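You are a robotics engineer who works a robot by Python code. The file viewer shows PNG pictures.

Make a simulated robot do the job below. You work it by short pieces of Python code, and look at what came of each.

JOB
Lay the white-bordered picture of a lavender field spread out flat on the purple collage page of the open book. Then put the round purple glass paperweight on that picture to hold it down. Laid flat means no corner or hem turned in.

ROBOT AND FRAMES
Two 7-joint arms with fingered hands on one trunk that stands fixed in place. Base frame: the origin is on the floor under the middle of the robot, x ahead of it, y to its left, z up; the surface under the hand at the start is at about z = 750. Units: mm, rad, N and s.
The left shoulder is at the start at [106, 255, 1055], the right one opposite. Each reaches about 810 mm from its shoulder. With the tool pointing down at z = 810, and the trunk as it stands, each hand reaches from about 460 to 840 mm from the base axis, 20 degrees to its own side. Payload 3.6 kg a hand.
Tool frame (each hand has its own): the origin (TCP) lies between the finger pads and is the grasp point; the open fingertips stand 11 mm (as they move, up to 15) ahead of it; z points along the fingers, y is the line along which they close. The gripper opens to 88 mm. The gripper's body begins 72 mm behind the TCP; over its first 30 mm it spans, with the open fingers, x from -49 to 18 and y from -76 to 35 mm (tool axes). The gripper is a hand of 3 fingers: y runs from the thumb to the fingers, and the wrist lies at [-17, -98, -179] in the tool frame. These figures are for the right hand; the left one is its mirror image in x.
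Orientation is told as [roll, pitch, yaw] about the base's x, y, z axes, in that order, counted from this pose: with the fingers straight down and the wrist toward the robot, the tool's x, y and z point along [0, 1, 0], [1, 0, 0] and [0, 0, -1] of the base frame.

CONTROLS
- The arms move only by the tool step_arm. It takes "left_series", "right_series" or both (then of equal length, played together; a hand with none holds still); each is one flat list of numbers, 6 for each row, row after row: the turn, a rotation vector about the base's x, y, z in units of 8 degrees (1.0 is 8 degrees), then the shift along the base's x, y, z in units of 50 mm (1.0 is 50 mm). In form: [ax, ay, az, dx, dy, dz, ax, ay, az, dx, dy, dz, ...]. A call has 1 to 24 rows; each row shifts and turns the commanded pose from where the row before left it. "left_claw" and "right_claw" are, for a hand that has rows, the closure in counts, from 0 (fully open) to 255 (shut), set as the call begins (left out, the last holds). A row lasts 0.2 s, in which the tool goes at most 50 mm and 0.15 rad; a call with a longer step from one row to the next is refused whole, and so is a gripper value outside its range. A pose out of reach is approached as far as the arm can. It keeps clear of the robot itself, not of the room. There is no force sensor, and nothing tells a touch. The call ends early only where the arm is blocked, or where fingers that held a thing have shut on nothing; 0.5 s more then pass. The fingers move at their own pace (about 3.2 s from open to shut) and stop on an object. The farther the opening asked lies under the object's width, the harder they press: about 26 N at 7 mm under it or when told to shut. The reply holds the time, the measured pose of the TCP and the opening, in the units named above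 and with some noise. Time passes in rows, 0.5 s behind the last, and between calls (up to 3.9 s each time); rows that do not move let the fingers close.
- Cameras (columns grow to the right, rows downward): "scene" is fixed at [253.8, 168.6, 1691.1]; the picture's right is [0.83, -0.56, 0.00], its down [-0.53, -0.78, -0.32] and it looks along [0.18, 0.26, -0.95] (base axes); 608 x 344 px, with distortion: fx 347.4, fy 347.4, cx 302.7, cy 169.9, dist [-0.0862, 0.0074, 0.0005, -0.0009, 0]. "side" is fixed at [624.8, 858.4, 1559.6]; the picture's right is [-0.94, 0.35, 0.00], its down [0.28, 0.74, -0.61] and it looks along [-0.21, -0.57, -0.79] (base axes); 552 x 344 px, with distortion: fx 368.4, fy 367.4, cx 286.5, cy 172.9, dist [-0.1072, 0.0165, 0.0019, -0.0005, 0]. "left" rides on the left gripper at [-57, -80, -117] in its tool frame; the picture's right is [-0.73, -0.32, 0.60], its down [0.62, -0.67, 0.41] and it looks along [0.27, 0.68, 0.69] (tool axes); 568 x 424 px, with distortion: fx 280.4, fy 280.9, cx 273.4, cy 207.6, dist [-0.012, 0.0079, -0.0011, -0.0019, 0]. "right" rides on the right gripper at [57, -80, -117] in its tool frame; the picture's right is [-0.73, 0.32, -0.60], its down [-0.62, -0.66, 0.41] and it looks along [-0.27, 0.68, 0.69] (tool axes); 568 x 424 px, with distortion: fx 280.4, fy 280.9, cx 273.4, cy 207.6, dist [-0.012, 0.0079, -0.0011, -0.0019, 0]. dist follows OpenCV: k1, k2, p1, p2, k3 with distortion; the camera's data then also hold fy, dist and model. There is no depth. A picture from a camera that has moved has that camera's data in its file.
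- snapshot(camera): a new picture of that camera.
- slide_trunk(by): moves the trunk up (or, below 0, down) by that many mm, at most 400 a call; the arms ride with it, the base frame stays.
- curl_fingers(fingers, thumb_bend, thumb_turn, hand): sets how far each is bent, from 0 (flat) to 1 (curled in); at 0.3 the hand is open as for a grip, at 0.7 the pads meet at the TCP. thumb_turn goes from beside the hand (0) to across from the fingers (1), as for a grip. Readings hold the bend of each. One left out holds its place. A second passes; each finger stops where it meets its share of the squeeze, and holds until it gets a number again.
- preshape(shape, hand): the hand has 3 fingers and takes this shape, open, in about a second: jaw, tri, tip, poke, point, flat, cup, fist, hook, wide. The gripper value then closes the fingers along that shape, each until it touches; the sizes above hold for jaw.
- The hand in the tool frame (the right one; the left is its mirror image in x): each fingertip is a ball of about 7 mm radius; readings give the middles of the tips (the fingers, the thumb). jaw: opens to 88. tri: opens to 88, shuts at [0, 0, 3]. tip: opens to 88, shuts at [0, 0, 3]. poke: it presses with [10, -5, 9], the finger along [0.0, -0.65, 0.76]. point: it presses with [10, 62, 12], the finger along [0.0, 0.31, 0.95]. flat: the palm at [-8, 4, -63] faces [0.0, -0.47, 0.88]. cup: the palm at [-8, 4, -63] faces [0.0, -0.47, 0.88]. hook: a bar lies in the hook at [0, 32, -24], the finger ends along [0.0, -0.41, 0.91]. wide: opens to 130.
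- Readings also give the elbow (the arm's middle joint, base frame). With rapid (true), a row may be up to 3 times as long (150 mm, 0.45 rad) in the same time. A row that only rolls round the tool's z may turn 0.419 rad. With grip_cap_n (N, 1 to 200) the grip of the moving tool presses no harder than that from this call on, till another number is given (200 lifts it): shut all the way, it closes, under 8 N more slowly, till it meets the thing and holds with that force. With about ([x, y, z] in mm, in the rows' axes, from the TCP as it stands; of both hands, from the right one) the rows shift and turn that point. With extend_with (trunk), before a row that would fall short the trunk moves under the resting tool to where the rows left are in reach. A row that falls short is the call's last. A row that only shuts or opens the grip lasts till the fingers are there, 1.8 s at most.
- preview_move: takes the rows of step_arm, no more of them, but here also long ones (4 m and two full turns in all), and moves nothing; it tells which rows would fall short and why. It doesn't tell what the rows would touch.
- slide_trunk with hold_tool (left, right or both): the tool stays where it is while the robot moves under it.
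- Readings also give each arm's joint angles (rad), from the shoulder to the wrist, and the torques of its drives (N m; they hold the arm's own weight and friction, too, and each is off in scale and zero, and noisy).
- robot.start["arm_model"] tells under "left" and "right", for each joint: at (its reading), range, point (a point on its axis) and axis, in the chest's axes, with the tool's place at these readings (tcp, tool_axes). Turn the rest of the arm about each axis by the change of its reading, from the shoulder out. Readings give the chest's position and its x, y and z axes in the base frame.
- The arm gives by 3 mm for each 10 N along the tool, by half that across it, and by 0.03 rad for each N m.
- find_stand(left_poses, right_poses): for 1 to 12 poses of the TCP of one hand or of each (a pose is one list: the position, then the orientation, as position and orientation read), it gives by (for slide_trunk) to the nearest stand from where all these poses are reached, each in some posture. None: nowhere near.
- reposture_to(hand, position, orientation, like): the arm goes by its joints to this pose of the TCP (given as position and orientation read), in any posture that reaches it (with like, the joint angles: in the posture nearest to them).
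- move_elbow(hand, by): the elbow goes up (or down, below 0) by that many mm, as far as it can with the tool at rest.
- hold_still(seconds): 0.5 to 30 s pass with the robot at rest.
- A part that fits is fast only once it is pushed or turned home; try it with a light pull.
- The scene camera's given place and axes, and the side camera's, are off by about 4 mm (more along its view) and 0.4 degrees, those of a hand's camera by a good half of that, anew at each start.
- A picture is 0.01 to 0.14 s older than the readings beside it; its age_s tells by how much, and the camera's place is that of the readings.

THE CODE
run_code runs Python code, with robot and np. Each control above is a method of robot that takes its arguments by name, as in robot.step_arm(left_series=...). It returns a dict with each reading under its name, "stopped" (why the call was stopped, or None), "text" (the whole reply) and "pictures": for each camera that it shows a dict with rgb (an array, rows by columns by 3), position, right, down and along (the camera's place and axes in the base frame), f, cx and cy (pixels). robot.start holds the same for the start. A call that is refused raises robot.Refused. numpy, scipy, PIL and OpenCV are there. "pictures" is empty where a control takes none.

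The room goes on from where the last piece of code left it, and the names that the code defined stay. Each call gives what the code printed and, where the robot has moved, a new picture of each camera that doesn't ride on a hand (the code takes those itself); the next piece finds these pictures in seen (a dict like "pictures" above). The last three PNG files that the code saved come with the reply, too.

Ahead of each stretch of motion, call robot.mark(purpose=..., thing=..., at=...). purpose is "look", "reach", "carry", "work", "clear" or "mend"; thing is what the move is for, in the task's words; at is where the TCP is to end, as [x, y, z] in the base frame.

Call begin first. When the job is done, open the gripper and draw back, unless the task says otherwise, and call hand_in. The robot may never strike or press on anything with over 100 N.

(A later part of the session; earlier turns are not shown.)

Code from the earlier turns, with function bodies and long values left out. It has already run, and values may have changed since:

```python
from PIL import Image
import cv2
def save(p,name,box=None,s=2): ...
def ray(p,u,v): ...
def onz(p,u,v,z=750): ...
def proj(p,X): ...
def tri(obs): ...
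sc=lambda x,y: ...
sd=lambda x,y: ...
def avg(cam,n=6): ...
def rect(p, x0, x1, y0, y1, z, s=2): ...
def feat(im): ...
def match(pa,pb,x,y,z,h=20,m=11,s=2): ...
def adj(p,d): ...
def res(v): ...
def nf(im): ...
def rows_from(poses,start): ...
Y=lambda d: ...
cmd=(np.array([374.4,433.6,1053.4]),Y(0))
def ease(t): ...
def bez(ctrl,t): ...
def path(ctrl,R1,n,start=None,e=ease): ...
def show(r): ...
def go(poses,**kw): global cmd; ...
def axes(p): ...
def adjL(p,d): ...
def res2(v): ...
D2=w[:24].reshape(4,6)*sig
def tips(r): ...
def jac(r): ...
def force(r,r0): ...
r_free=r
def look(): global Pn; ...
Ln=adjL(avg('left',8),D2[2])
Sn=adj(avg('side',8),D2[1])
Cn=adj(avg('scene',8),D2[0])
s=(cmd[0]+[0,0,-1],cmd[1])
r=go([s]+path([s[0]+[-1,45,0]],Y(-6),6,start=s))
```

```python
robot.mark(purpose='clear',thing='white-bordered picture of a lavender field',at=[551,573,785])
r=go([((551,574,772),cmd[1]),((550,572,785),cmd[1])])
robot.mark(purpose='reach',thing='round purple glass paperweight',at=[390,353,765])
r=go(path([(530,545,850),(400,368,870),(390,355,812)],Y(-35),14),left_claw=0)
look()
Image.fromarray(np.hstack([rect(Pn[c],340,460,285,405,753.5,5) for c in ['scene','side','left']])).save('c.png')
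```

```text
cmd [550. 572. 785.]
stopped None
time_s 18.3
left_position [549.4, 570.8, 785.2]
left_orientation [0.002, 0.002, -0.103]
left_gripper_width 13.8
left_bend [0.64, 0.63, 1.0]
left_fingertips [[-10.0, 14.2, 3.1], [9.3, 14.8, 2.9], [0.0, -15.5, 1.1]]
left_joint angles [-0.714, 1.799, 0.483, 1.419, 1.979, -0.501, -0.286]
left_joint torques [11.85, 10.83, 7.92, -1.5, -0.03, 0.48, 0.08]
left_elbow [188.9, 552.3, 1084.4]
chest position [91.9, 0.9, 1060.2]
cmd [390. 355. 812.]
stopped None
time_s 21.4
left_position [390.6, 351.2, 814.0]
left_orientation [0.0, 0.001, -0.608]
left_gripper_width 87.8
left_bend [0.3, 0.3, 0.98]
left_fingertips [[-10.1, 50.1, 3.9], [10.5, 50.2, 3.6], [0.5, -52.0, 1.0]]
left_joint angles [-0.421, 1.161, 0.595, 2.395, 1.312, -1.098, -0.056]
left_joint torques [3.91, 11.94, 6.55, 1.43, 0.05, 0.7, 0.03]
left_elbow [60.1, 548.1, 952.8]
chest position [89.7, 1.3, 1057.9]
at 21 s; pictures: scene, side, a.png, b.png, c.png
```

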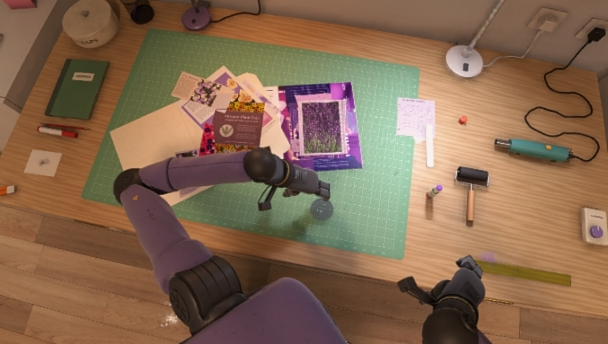

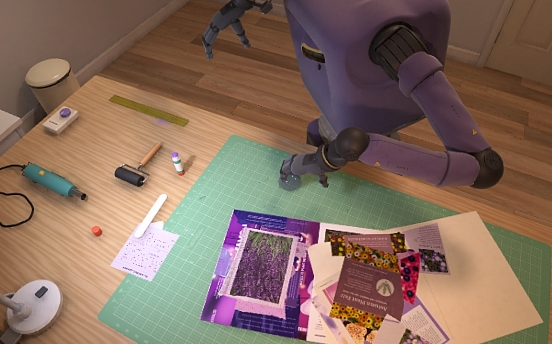

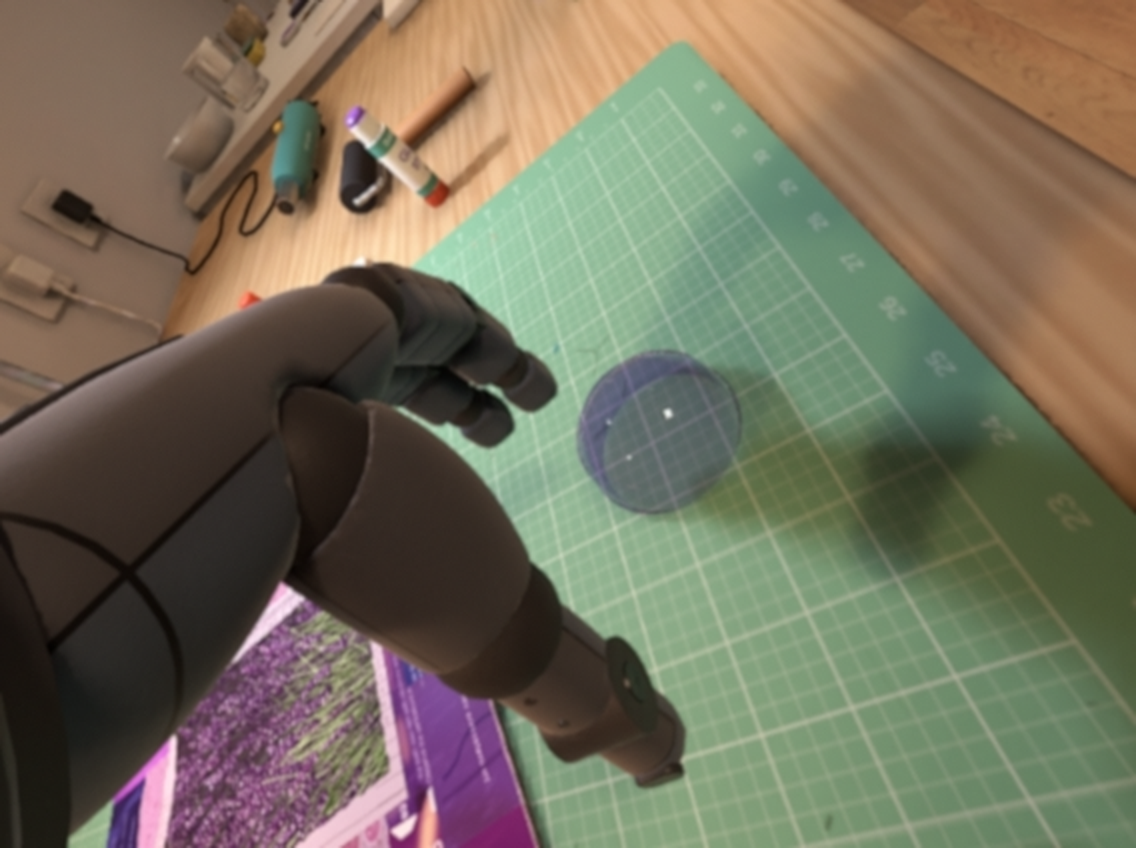

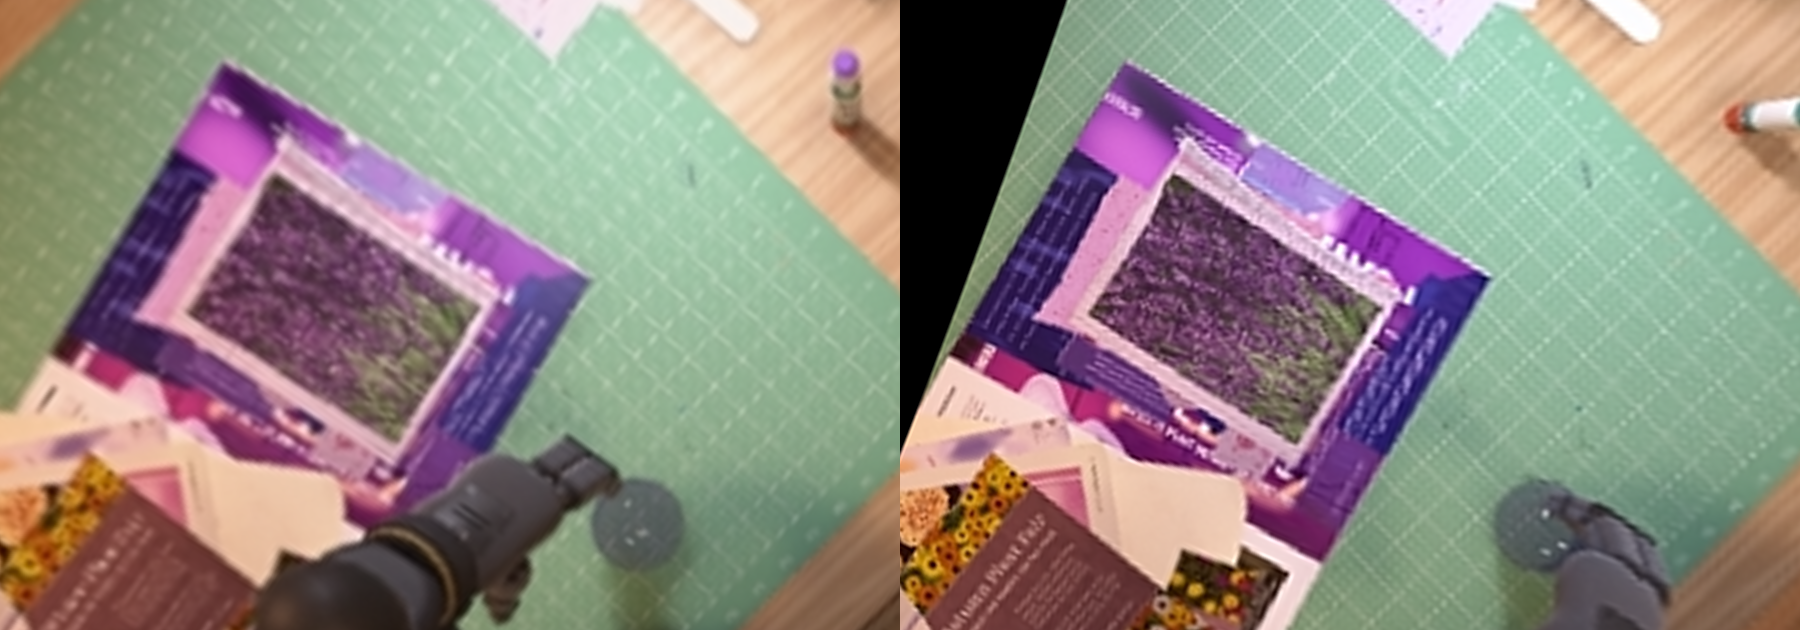

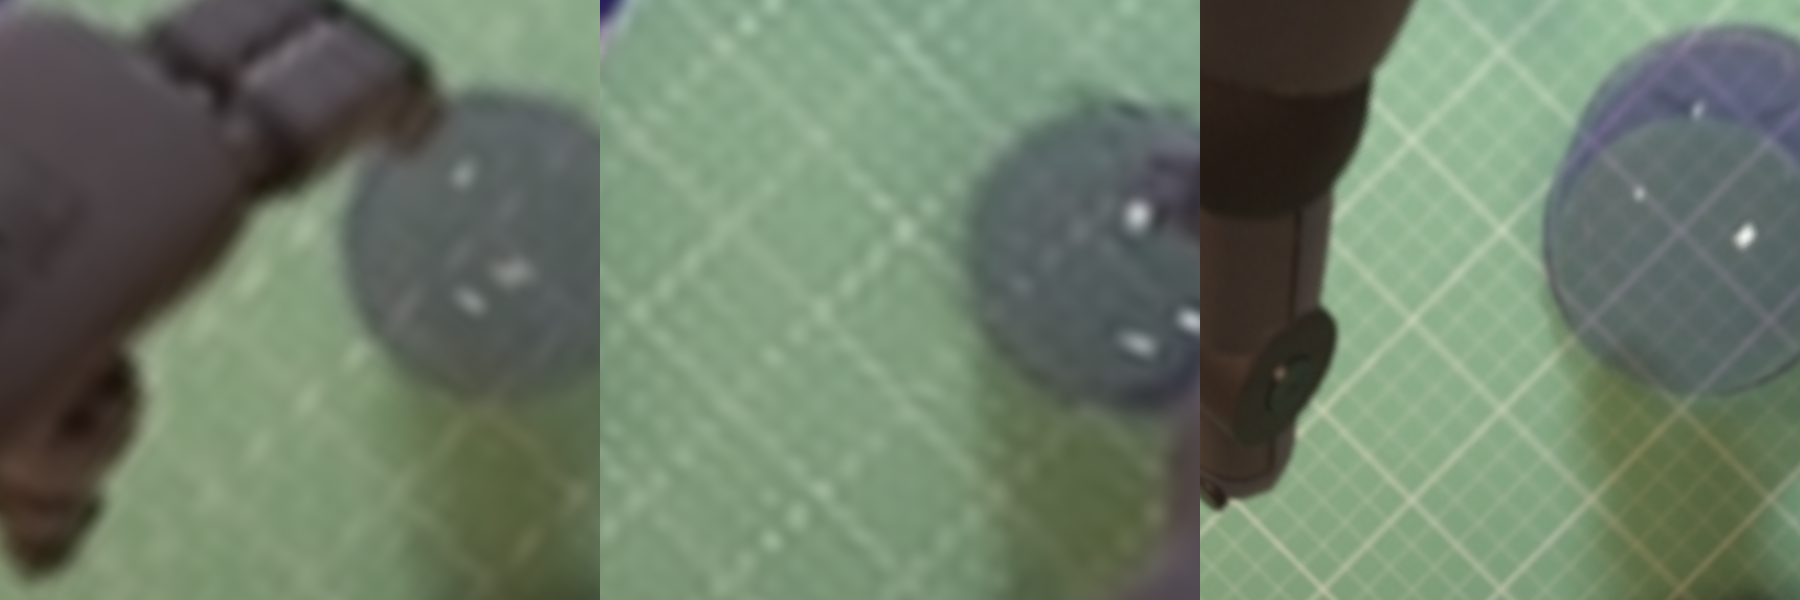

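```python
Lp=adjL(avg('left',6),D2[2]);Cp=adj(avg('scene',4),D2[0])
Image.fromarray(np.hstack([rect(p,360,470,250,360,753.5,6) for p in [Lp,Cp]])).save('a.png')
im=cv2.resize(np.asarray(Lp['rgb']).astype(np.uint8),None,fx=10,fy=10,interpolation=cv2.INTER_CUBIC)
raw=im.copy()
th=np.linspace(0,2*np.pi,90)
for h,rr in [(0,30.5),(8,30.5)]+[(8+22*np.sin(a),30.5*np.cos(a)) for a in np.radians([20,40,60,80])]:
    uv=proj(Lp,np.stack([410+rr*np.cos(th),305+rr*np.sin(th),0*th+753.5+h],1))
    cv2.polylines(im,[((uv+.5)*10).astype(np.int32)],True,(255,0,0),1)
Image.fromarray(np.hstack([raw[1680:2640,2820:3780],im[1680:2640,2820:3780]])).save('b.png');print(Lp['position'])
```

```text
[291.4 352.7 930.7]
at 21 s; pictures: a.png, b.png
```

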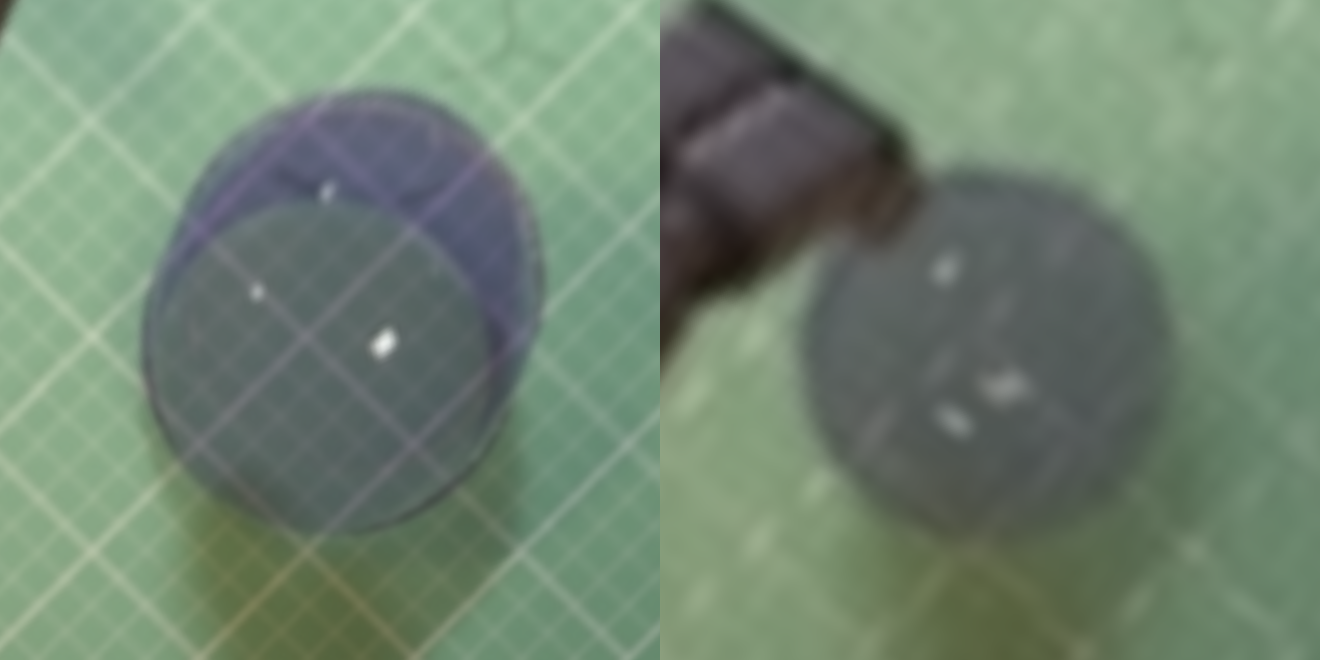

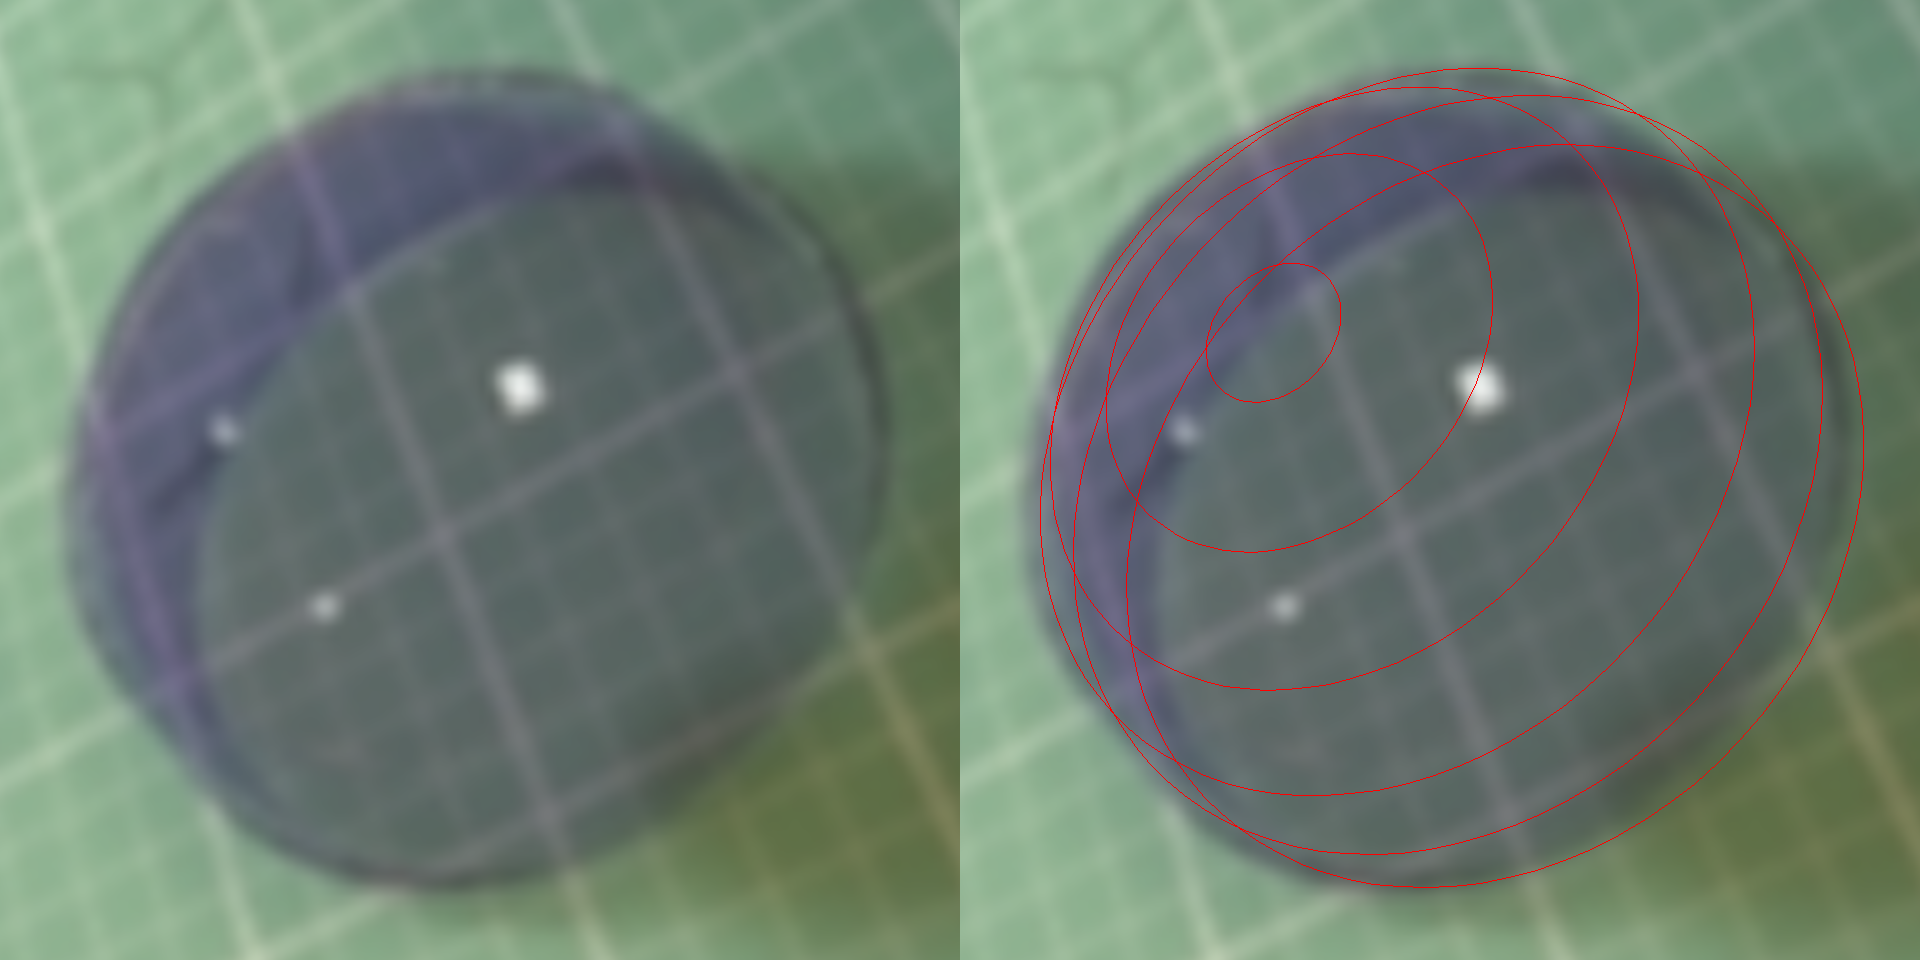

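```python
robot.mark(purpose='reach',thing='round purple glass paperweight',at=[409.5,306.3,767])
ps=path([(408,312,816),(409.3,309,805),(409.3,309,765.5)],Y(-38),8)
t=robot.preview_move(left_series=rows_from(ps,cmd))['text'];print(t)
if 'every row' in t:
    r_a=r;r=go(ps);print(force(r,r_a),tips(r))
    look()
    Image.fromarray(np.hstack([rect(Pn[c],360,470,250,360,753.5,5) for c in ['scene','side','left']])).save('c.png')
```

```text
every row is in reach
left fingertips at the last pose, as now bent (base frame): [[443.0, 267.0, 763.0], [455.0, 283.0, 763.0], [368.0, 338.0, 766.0]]
cmd [409.3 309.  765.5]
stopped None
time_s 24.1
left_position [408.7, 304.9, 766.9]
left_orientation [0.001, 0.001, -0.662]
left_gripper_width 87.8
left_bend [0.3, 0.3, 0.98]
left_fingertips [[-10.1, 50.1, 3.9], [10.5, 50.2, 3.6], [0.5, -52.0, 1.0]]
left_joint angles [-0.36, 1.689, 0.106, 2.363, 1.009, -0.548, 0.419]
left_joint torques [8.21, 11.29, 6.57, 1.46, -0.07, 0.5, 0.01]
left_elbow [154.1, 563.6, 1068.7]
chest position [90.0, 1.1, 1056.9]
[ 3.3 -4.6 -8.3] [[442.  266.1 762.9]
 [454.7 282.3 763.3]
 [368.  337.3 766. ]]
at 24 s; pictures: scene, side, a.png, b.png, c.png
```

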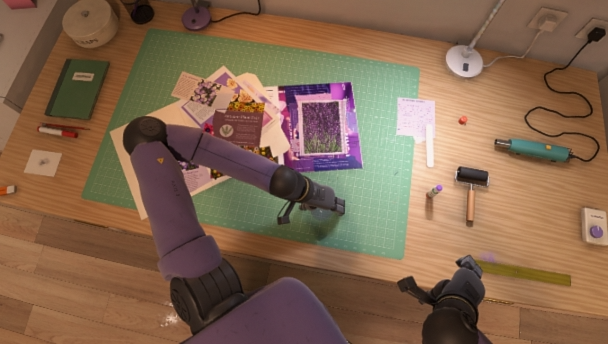

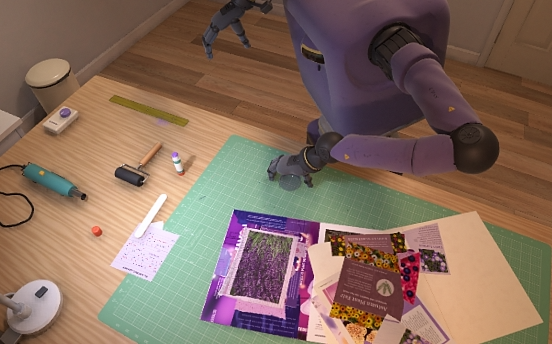

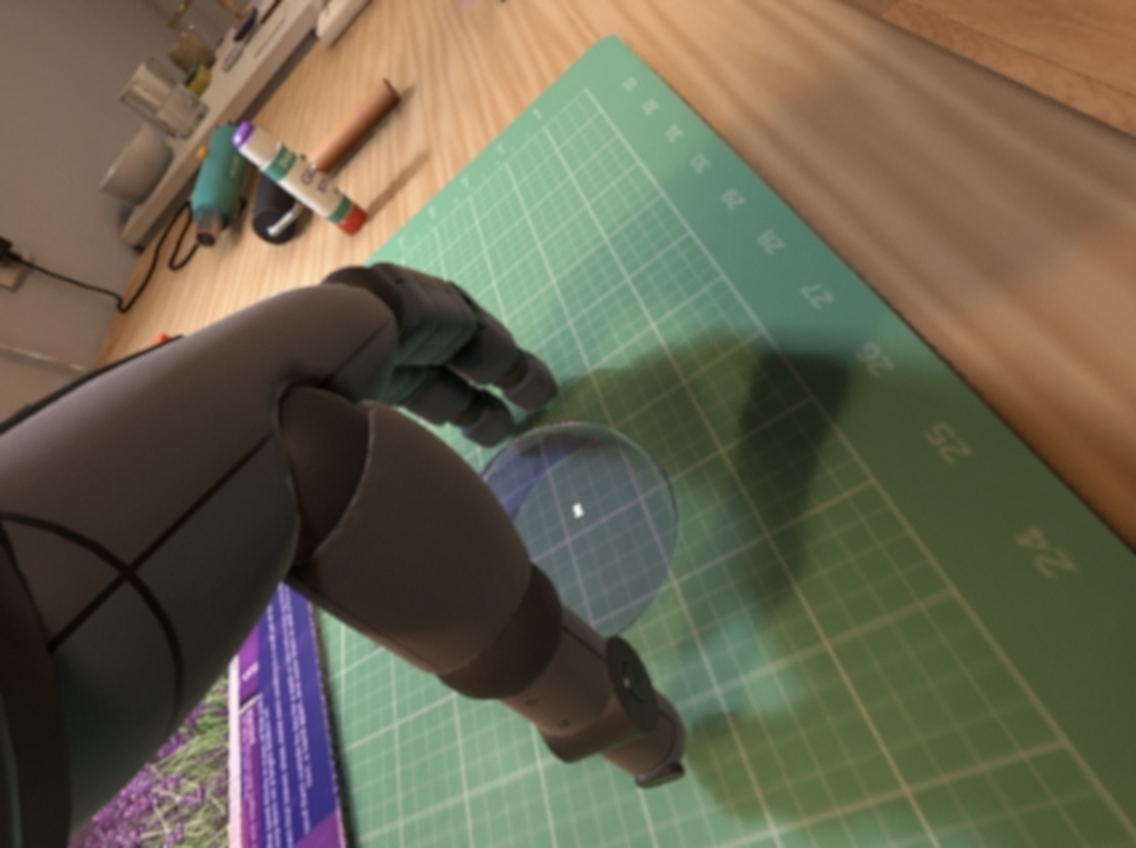

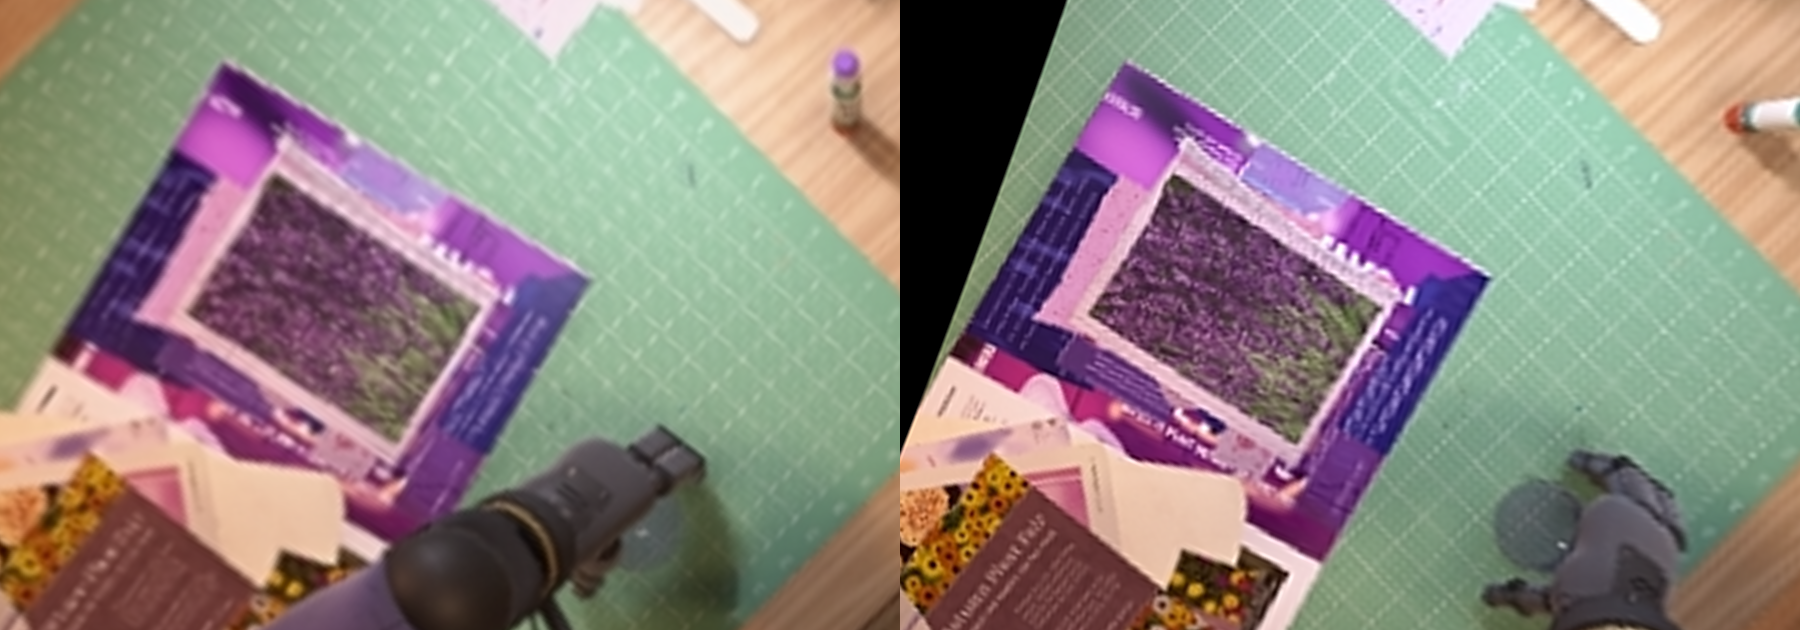

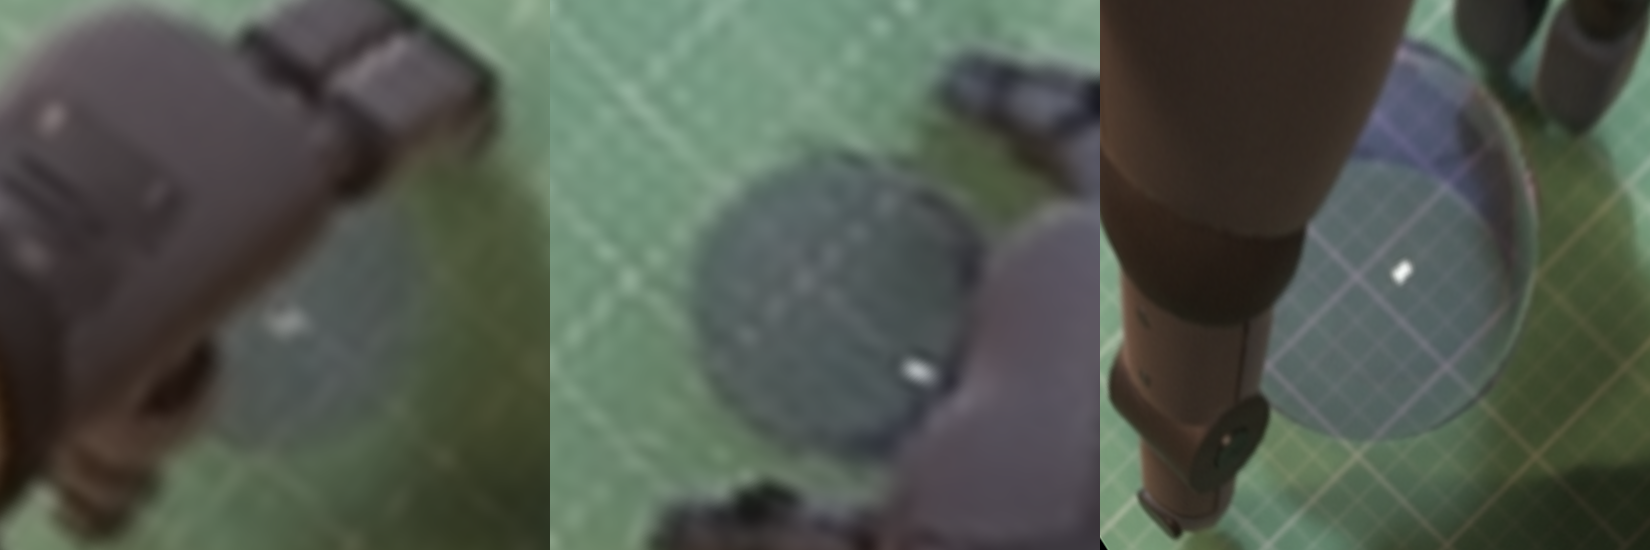

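```python
r_b=r
q=(cmd[0]+[1.2,1.2,0.3],cmd[1])
r=go([q]*6,left_claw=255,grip_cap_n=12);print(force(r,r_b),tips(r))
look()
for k,b in [('p',Pn['scene']),('q',Pn['side'])]:pass
print(robot.preview_move(left_series=rows_from(path([(410,310,830),(553,513,835),(553,513,776)],Y(-25),14),cmd))['text'])
```

```text
cmd [410.5 310.2 765.8]
stopped None
time_s 25.7
left_position [410.6, 306.8, 766.7]
left_orientation [0.002, 0.003, -0.662]
left_gripper_width 56.8
left_bend [0.45, 0.44, 0.99]
left_fingertips [[-9.9, 34.4, 3.0], [10.1, 35.0, 4.0], [0.0, -35.7, 2.4]]
left_joint angles [-0.356, 1.693, 0.103, 2.358, 1.018, -0.543, 0.41]
left_joint torques [7.92, 11.11, 6.18, 1.12, -0.08, 0.47, 0.0]
left_elbow [156.0, 564.7, 1071.7]
chest position [90.0, 1.0, 1056.9]
[-1.2  0.7  2.5] [[431.6 277.9 763.6]
 [444.4 293.3 762.6]
 [382.4 328.8 764.4]]
every row is in reach
left fingertips at the last pose, as now bent (base frame): [[580.0, 486.0, 774.0], [588.0, 504.0, 774.0], [520.0, 525.0, 775.0]]
at 26 s; pictures: scene, side, a.png, b.png
```

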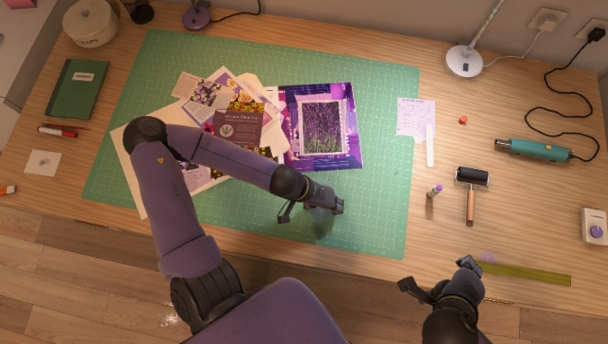

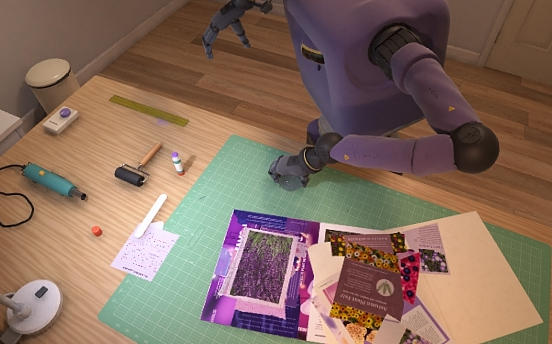

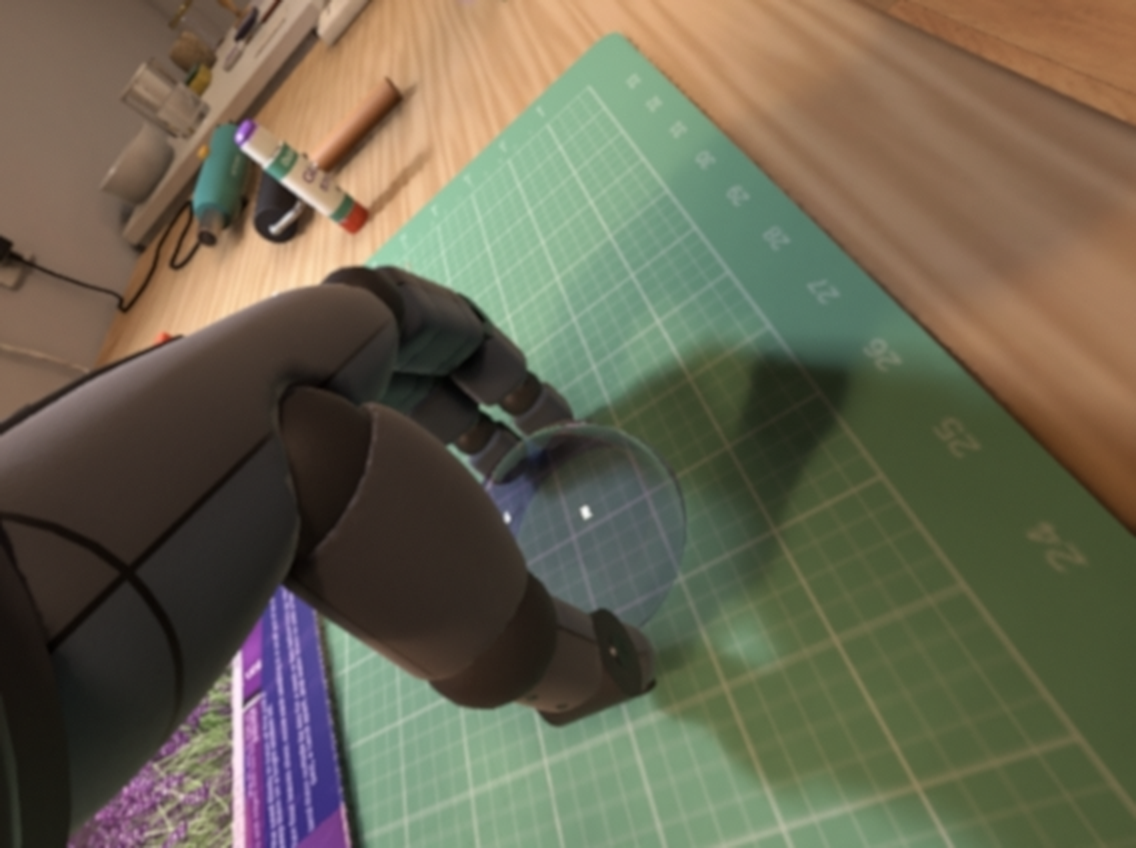

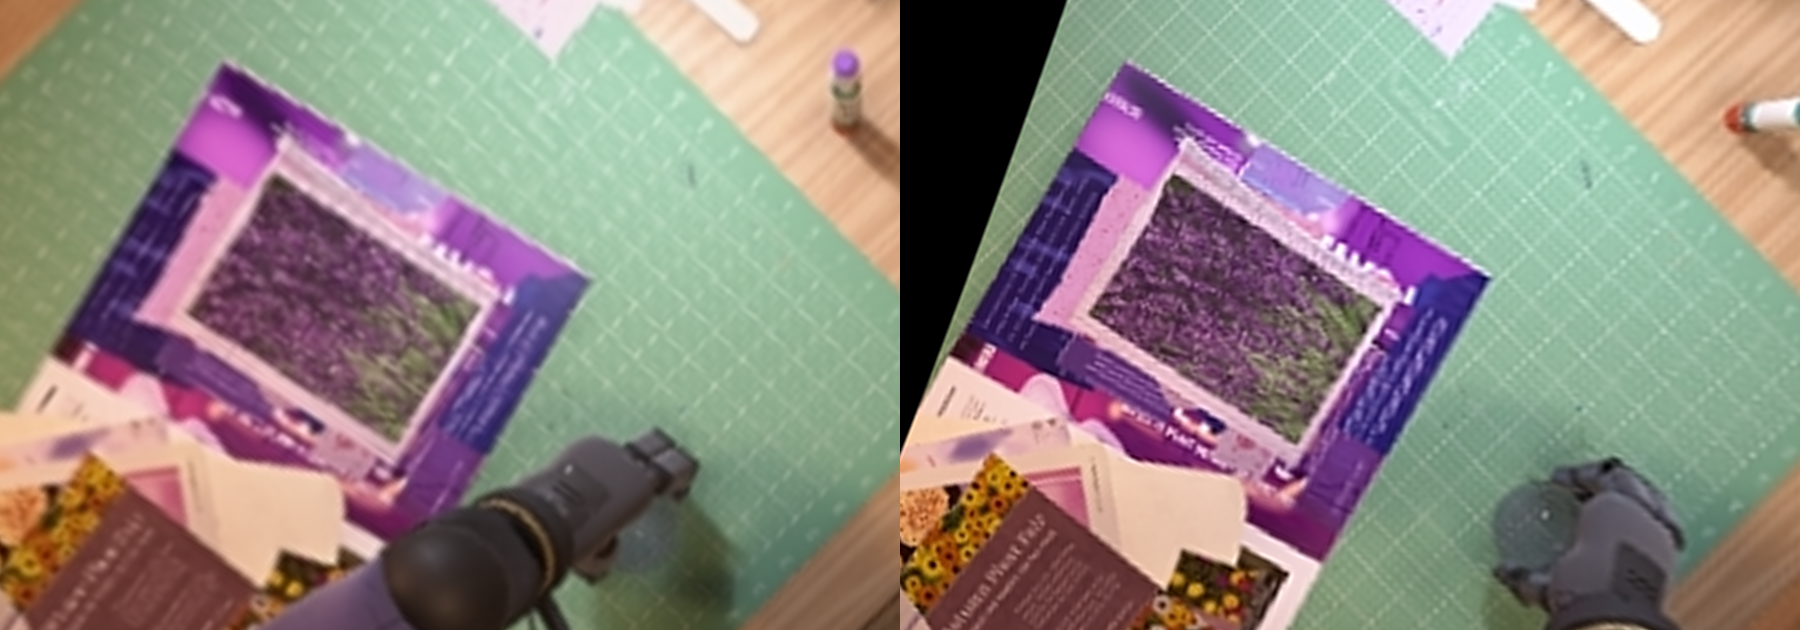

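```python
G0=Pn['left']
robot.mark(purpose='carry',thing='round purple glass paperweight',at=[554,506,770])
r=go(path([(410.5,310.2,778),(413,314,786)],Y(-38),4))
look()
def cmpg(): Image.fromarray(np.hstack([np.asarray(p['rgb']).astype(np.uint8)[180:370,210:380] for p in [G0,Pn['left']]])).resize((1700,950),Image.LANCZOS).save('c.png')
cmpg()
```

```text
cmd [413. 314. 786.]
stopped None
time_s 27.0
left_position [412.3, 311.0, 787.2]
left_orientation [0.001, 0.001, -0.662]
left_gripper_width 38.9
left_bend [0.54, 0.49, 1.0]
left_fingertips [[-10.5, 25.0, 3.1], [9.9, 25.0, 3.4], [0.1, -29.1, 3.6]]
left_joint angles [-0.241, 1.552, 0.127, 2.363, 1.168, -0.71, 0.23]
left_joint torques [7.59, 13.46, 7.25, 1.54, -0.03, 0.46, 0.01]
left_elbow [128.4, 569.4, 1038.6]
chest position [90.0, 0.4, 1058.8]
at 27 s; pictures: scene, side, a.png, b.png, c.png
```

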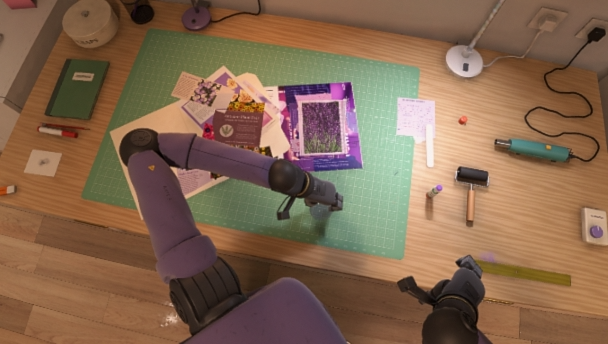

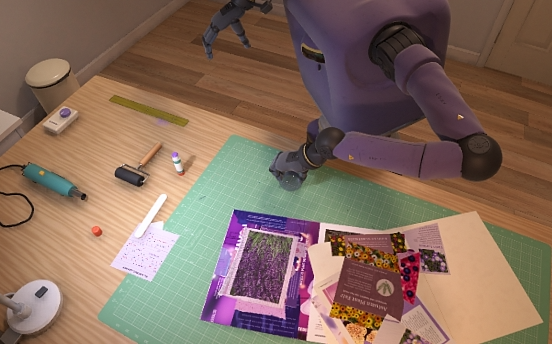

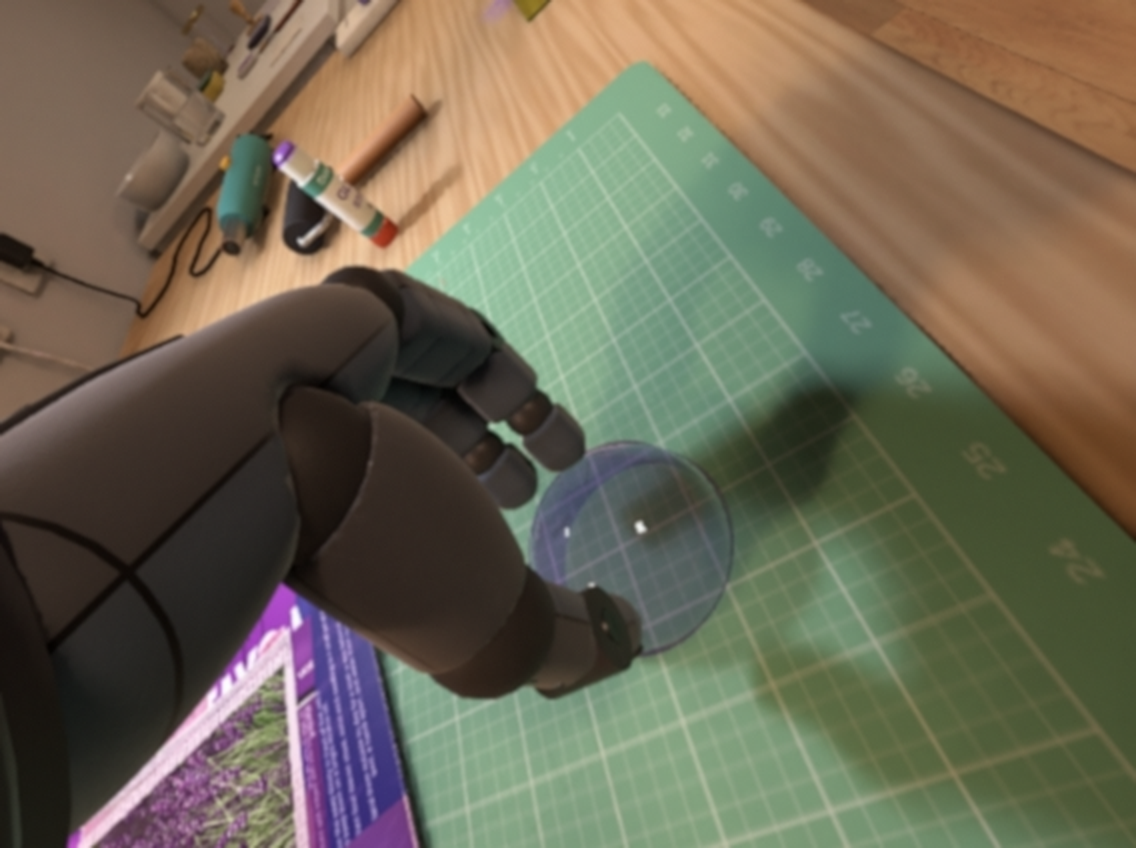

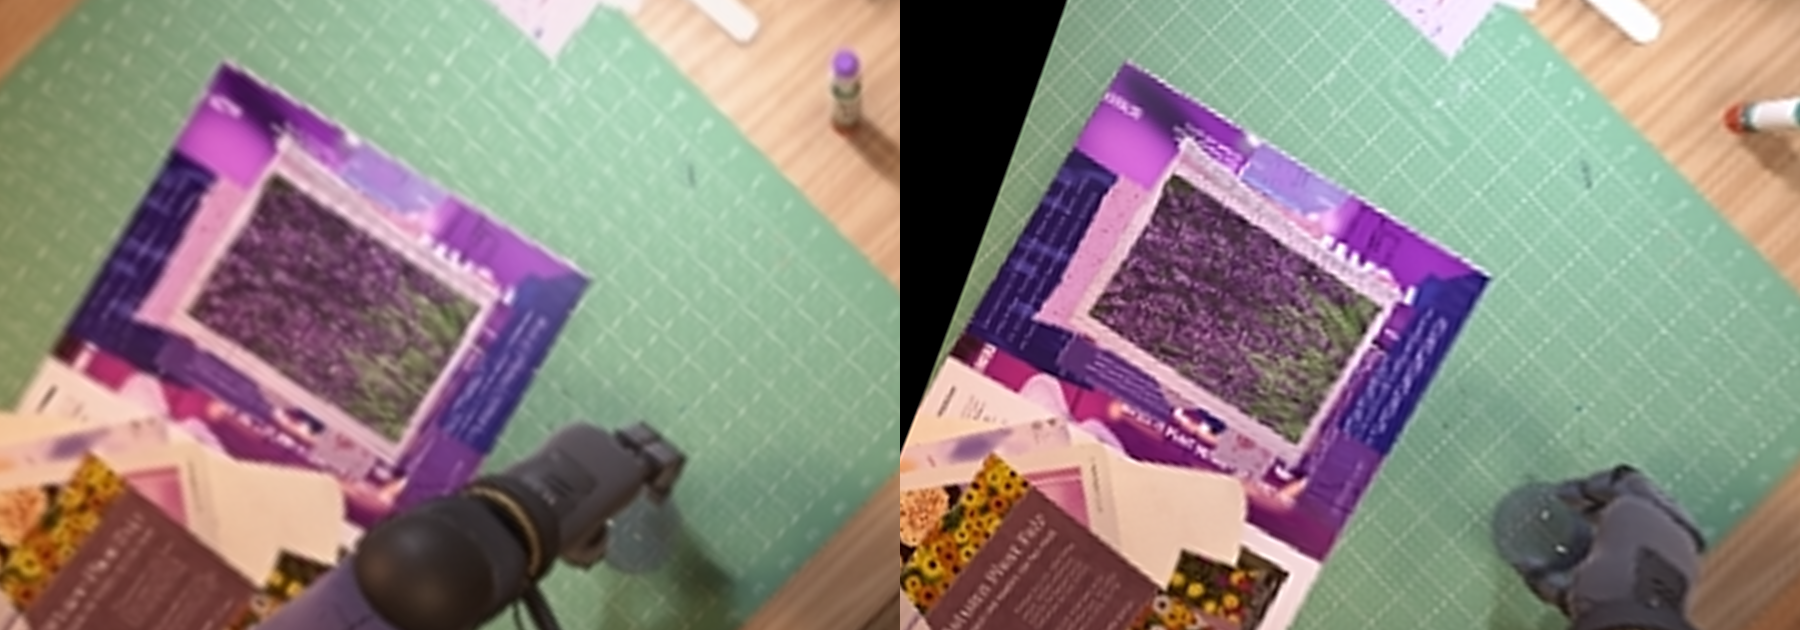

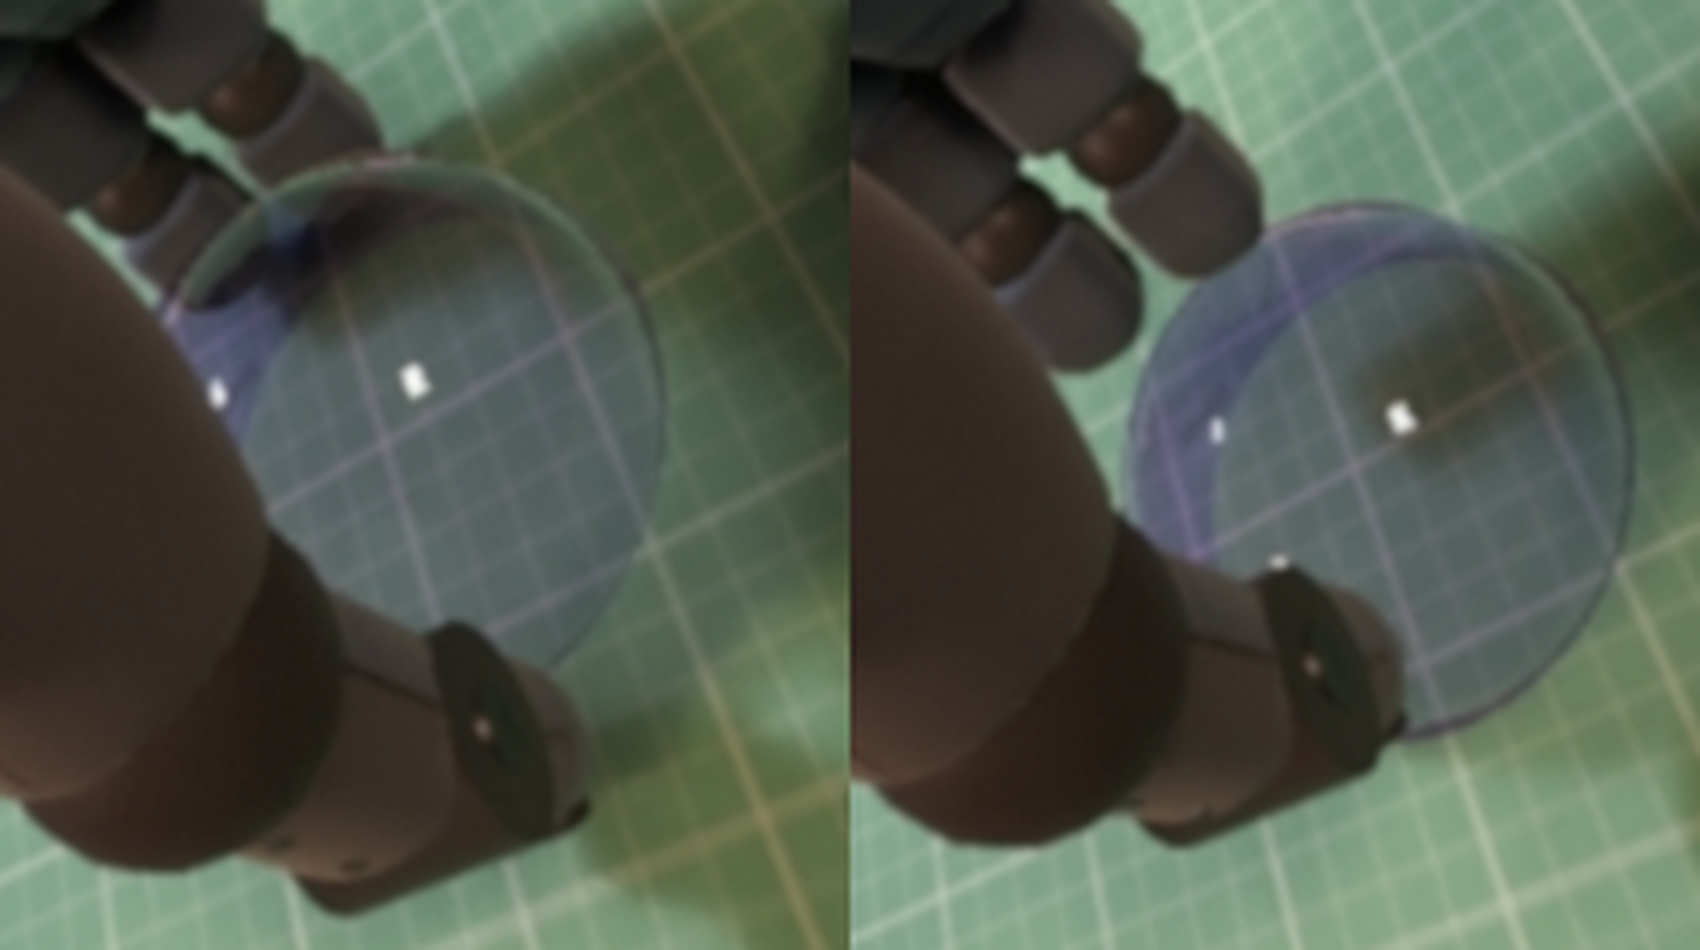

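```python
Lq=adjL(avg('left',6),D2[2]);Sq=adj(avg('side',4),D2[1])
Image.fromarray(np.hstack([rect(p,360,470,250,360,753.5,6) for p in [Lp,Lq,Sq]])).save('a.png')
im=cv2.resize(np.asarray(Lp['rgb']).astype(np.uint8),None,fx=10,fy=10,interpolation=cv2.INTER_CUBIC)
outs=[]
for h0,b in [(12,21),(4,31)]:
    i2=im.copy()
    for h,rr in [(0,28.3),(2,30),(h0,30)]+[(h0+b*np.sin(a),30*np.cos(a)) for a in np.radians([10,20,30,40,55])]:
        uv=proj(Lp,np.stack([409.4+rr*np.cos(th),306+rr*np.sin(th),0*th+753.5+h],1))
        cv2.polylines(i2,[((uv+.5)*10).astype(np.int32)],True,(255,0,0),1)
    outs.append(i2[1680:2640,2820:3780])
Image.fromarray(np.hstack(outs)).save('b.png');print(r['text'])
```

```text
time_s: 27.0
left_position: [412.3, 311.0, 787.2]
left_orientation: [0.001, 0.001, -0.662]
left_gripper_width: 38.9
left_shape: jaw
left_bend: [0.54, 0.49, 1.0]
left_fingertips: [[-10.5, 25.0, 3.1], [9.9, 25.0, 3.4], [0.1, -29.1, 3.6]]
left_joint angles: [-0.241, 1.552, 0.127, 2.363, 1.168, -0.71, 0.23]
left_joint torques: [7.59, 13.46, 7.25, 1.54, -0.03, 0.46, 0.01]
left_elbow: [128.4, 569.4, 1038.6]
right_position: [478.5, 19.7, 1009.0]
right_orientation: [-0.002, 0.002, 0.002]
right_gripper_width: 87.7
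right_shape: jaw
right_bend: [0.3, 0.3, 0.97]
right_fingertips: [[10.3, 51.8, 2.4], [-10.2, 50.8, 3.4], [0.7, -50.3, 1.0]]
right_joint angles: [2.136, 0.192, -1.447, 1.904, -1.838, 1.726, -1.47]
right_joint torques: [13.04, 1.44, 5.26, -1.96, -0.53, 0.08, 0.08]
right_elbow: [399.2, -286.9, 1160.2]
left joints allow a turn about the tool's z of: [3.665, -0.175]
trunk travel left (down, up): [-201.0, 557.0]
chest position: [90.0, 0.4, 1058.8]
chest axes: [[0.9739, -0.0003, -0.2271], [0.0, 1.0, -0.0011], [0.2271, 0.0011, 0.9739]]
at 27 s; pictures: a.png, b.png
```

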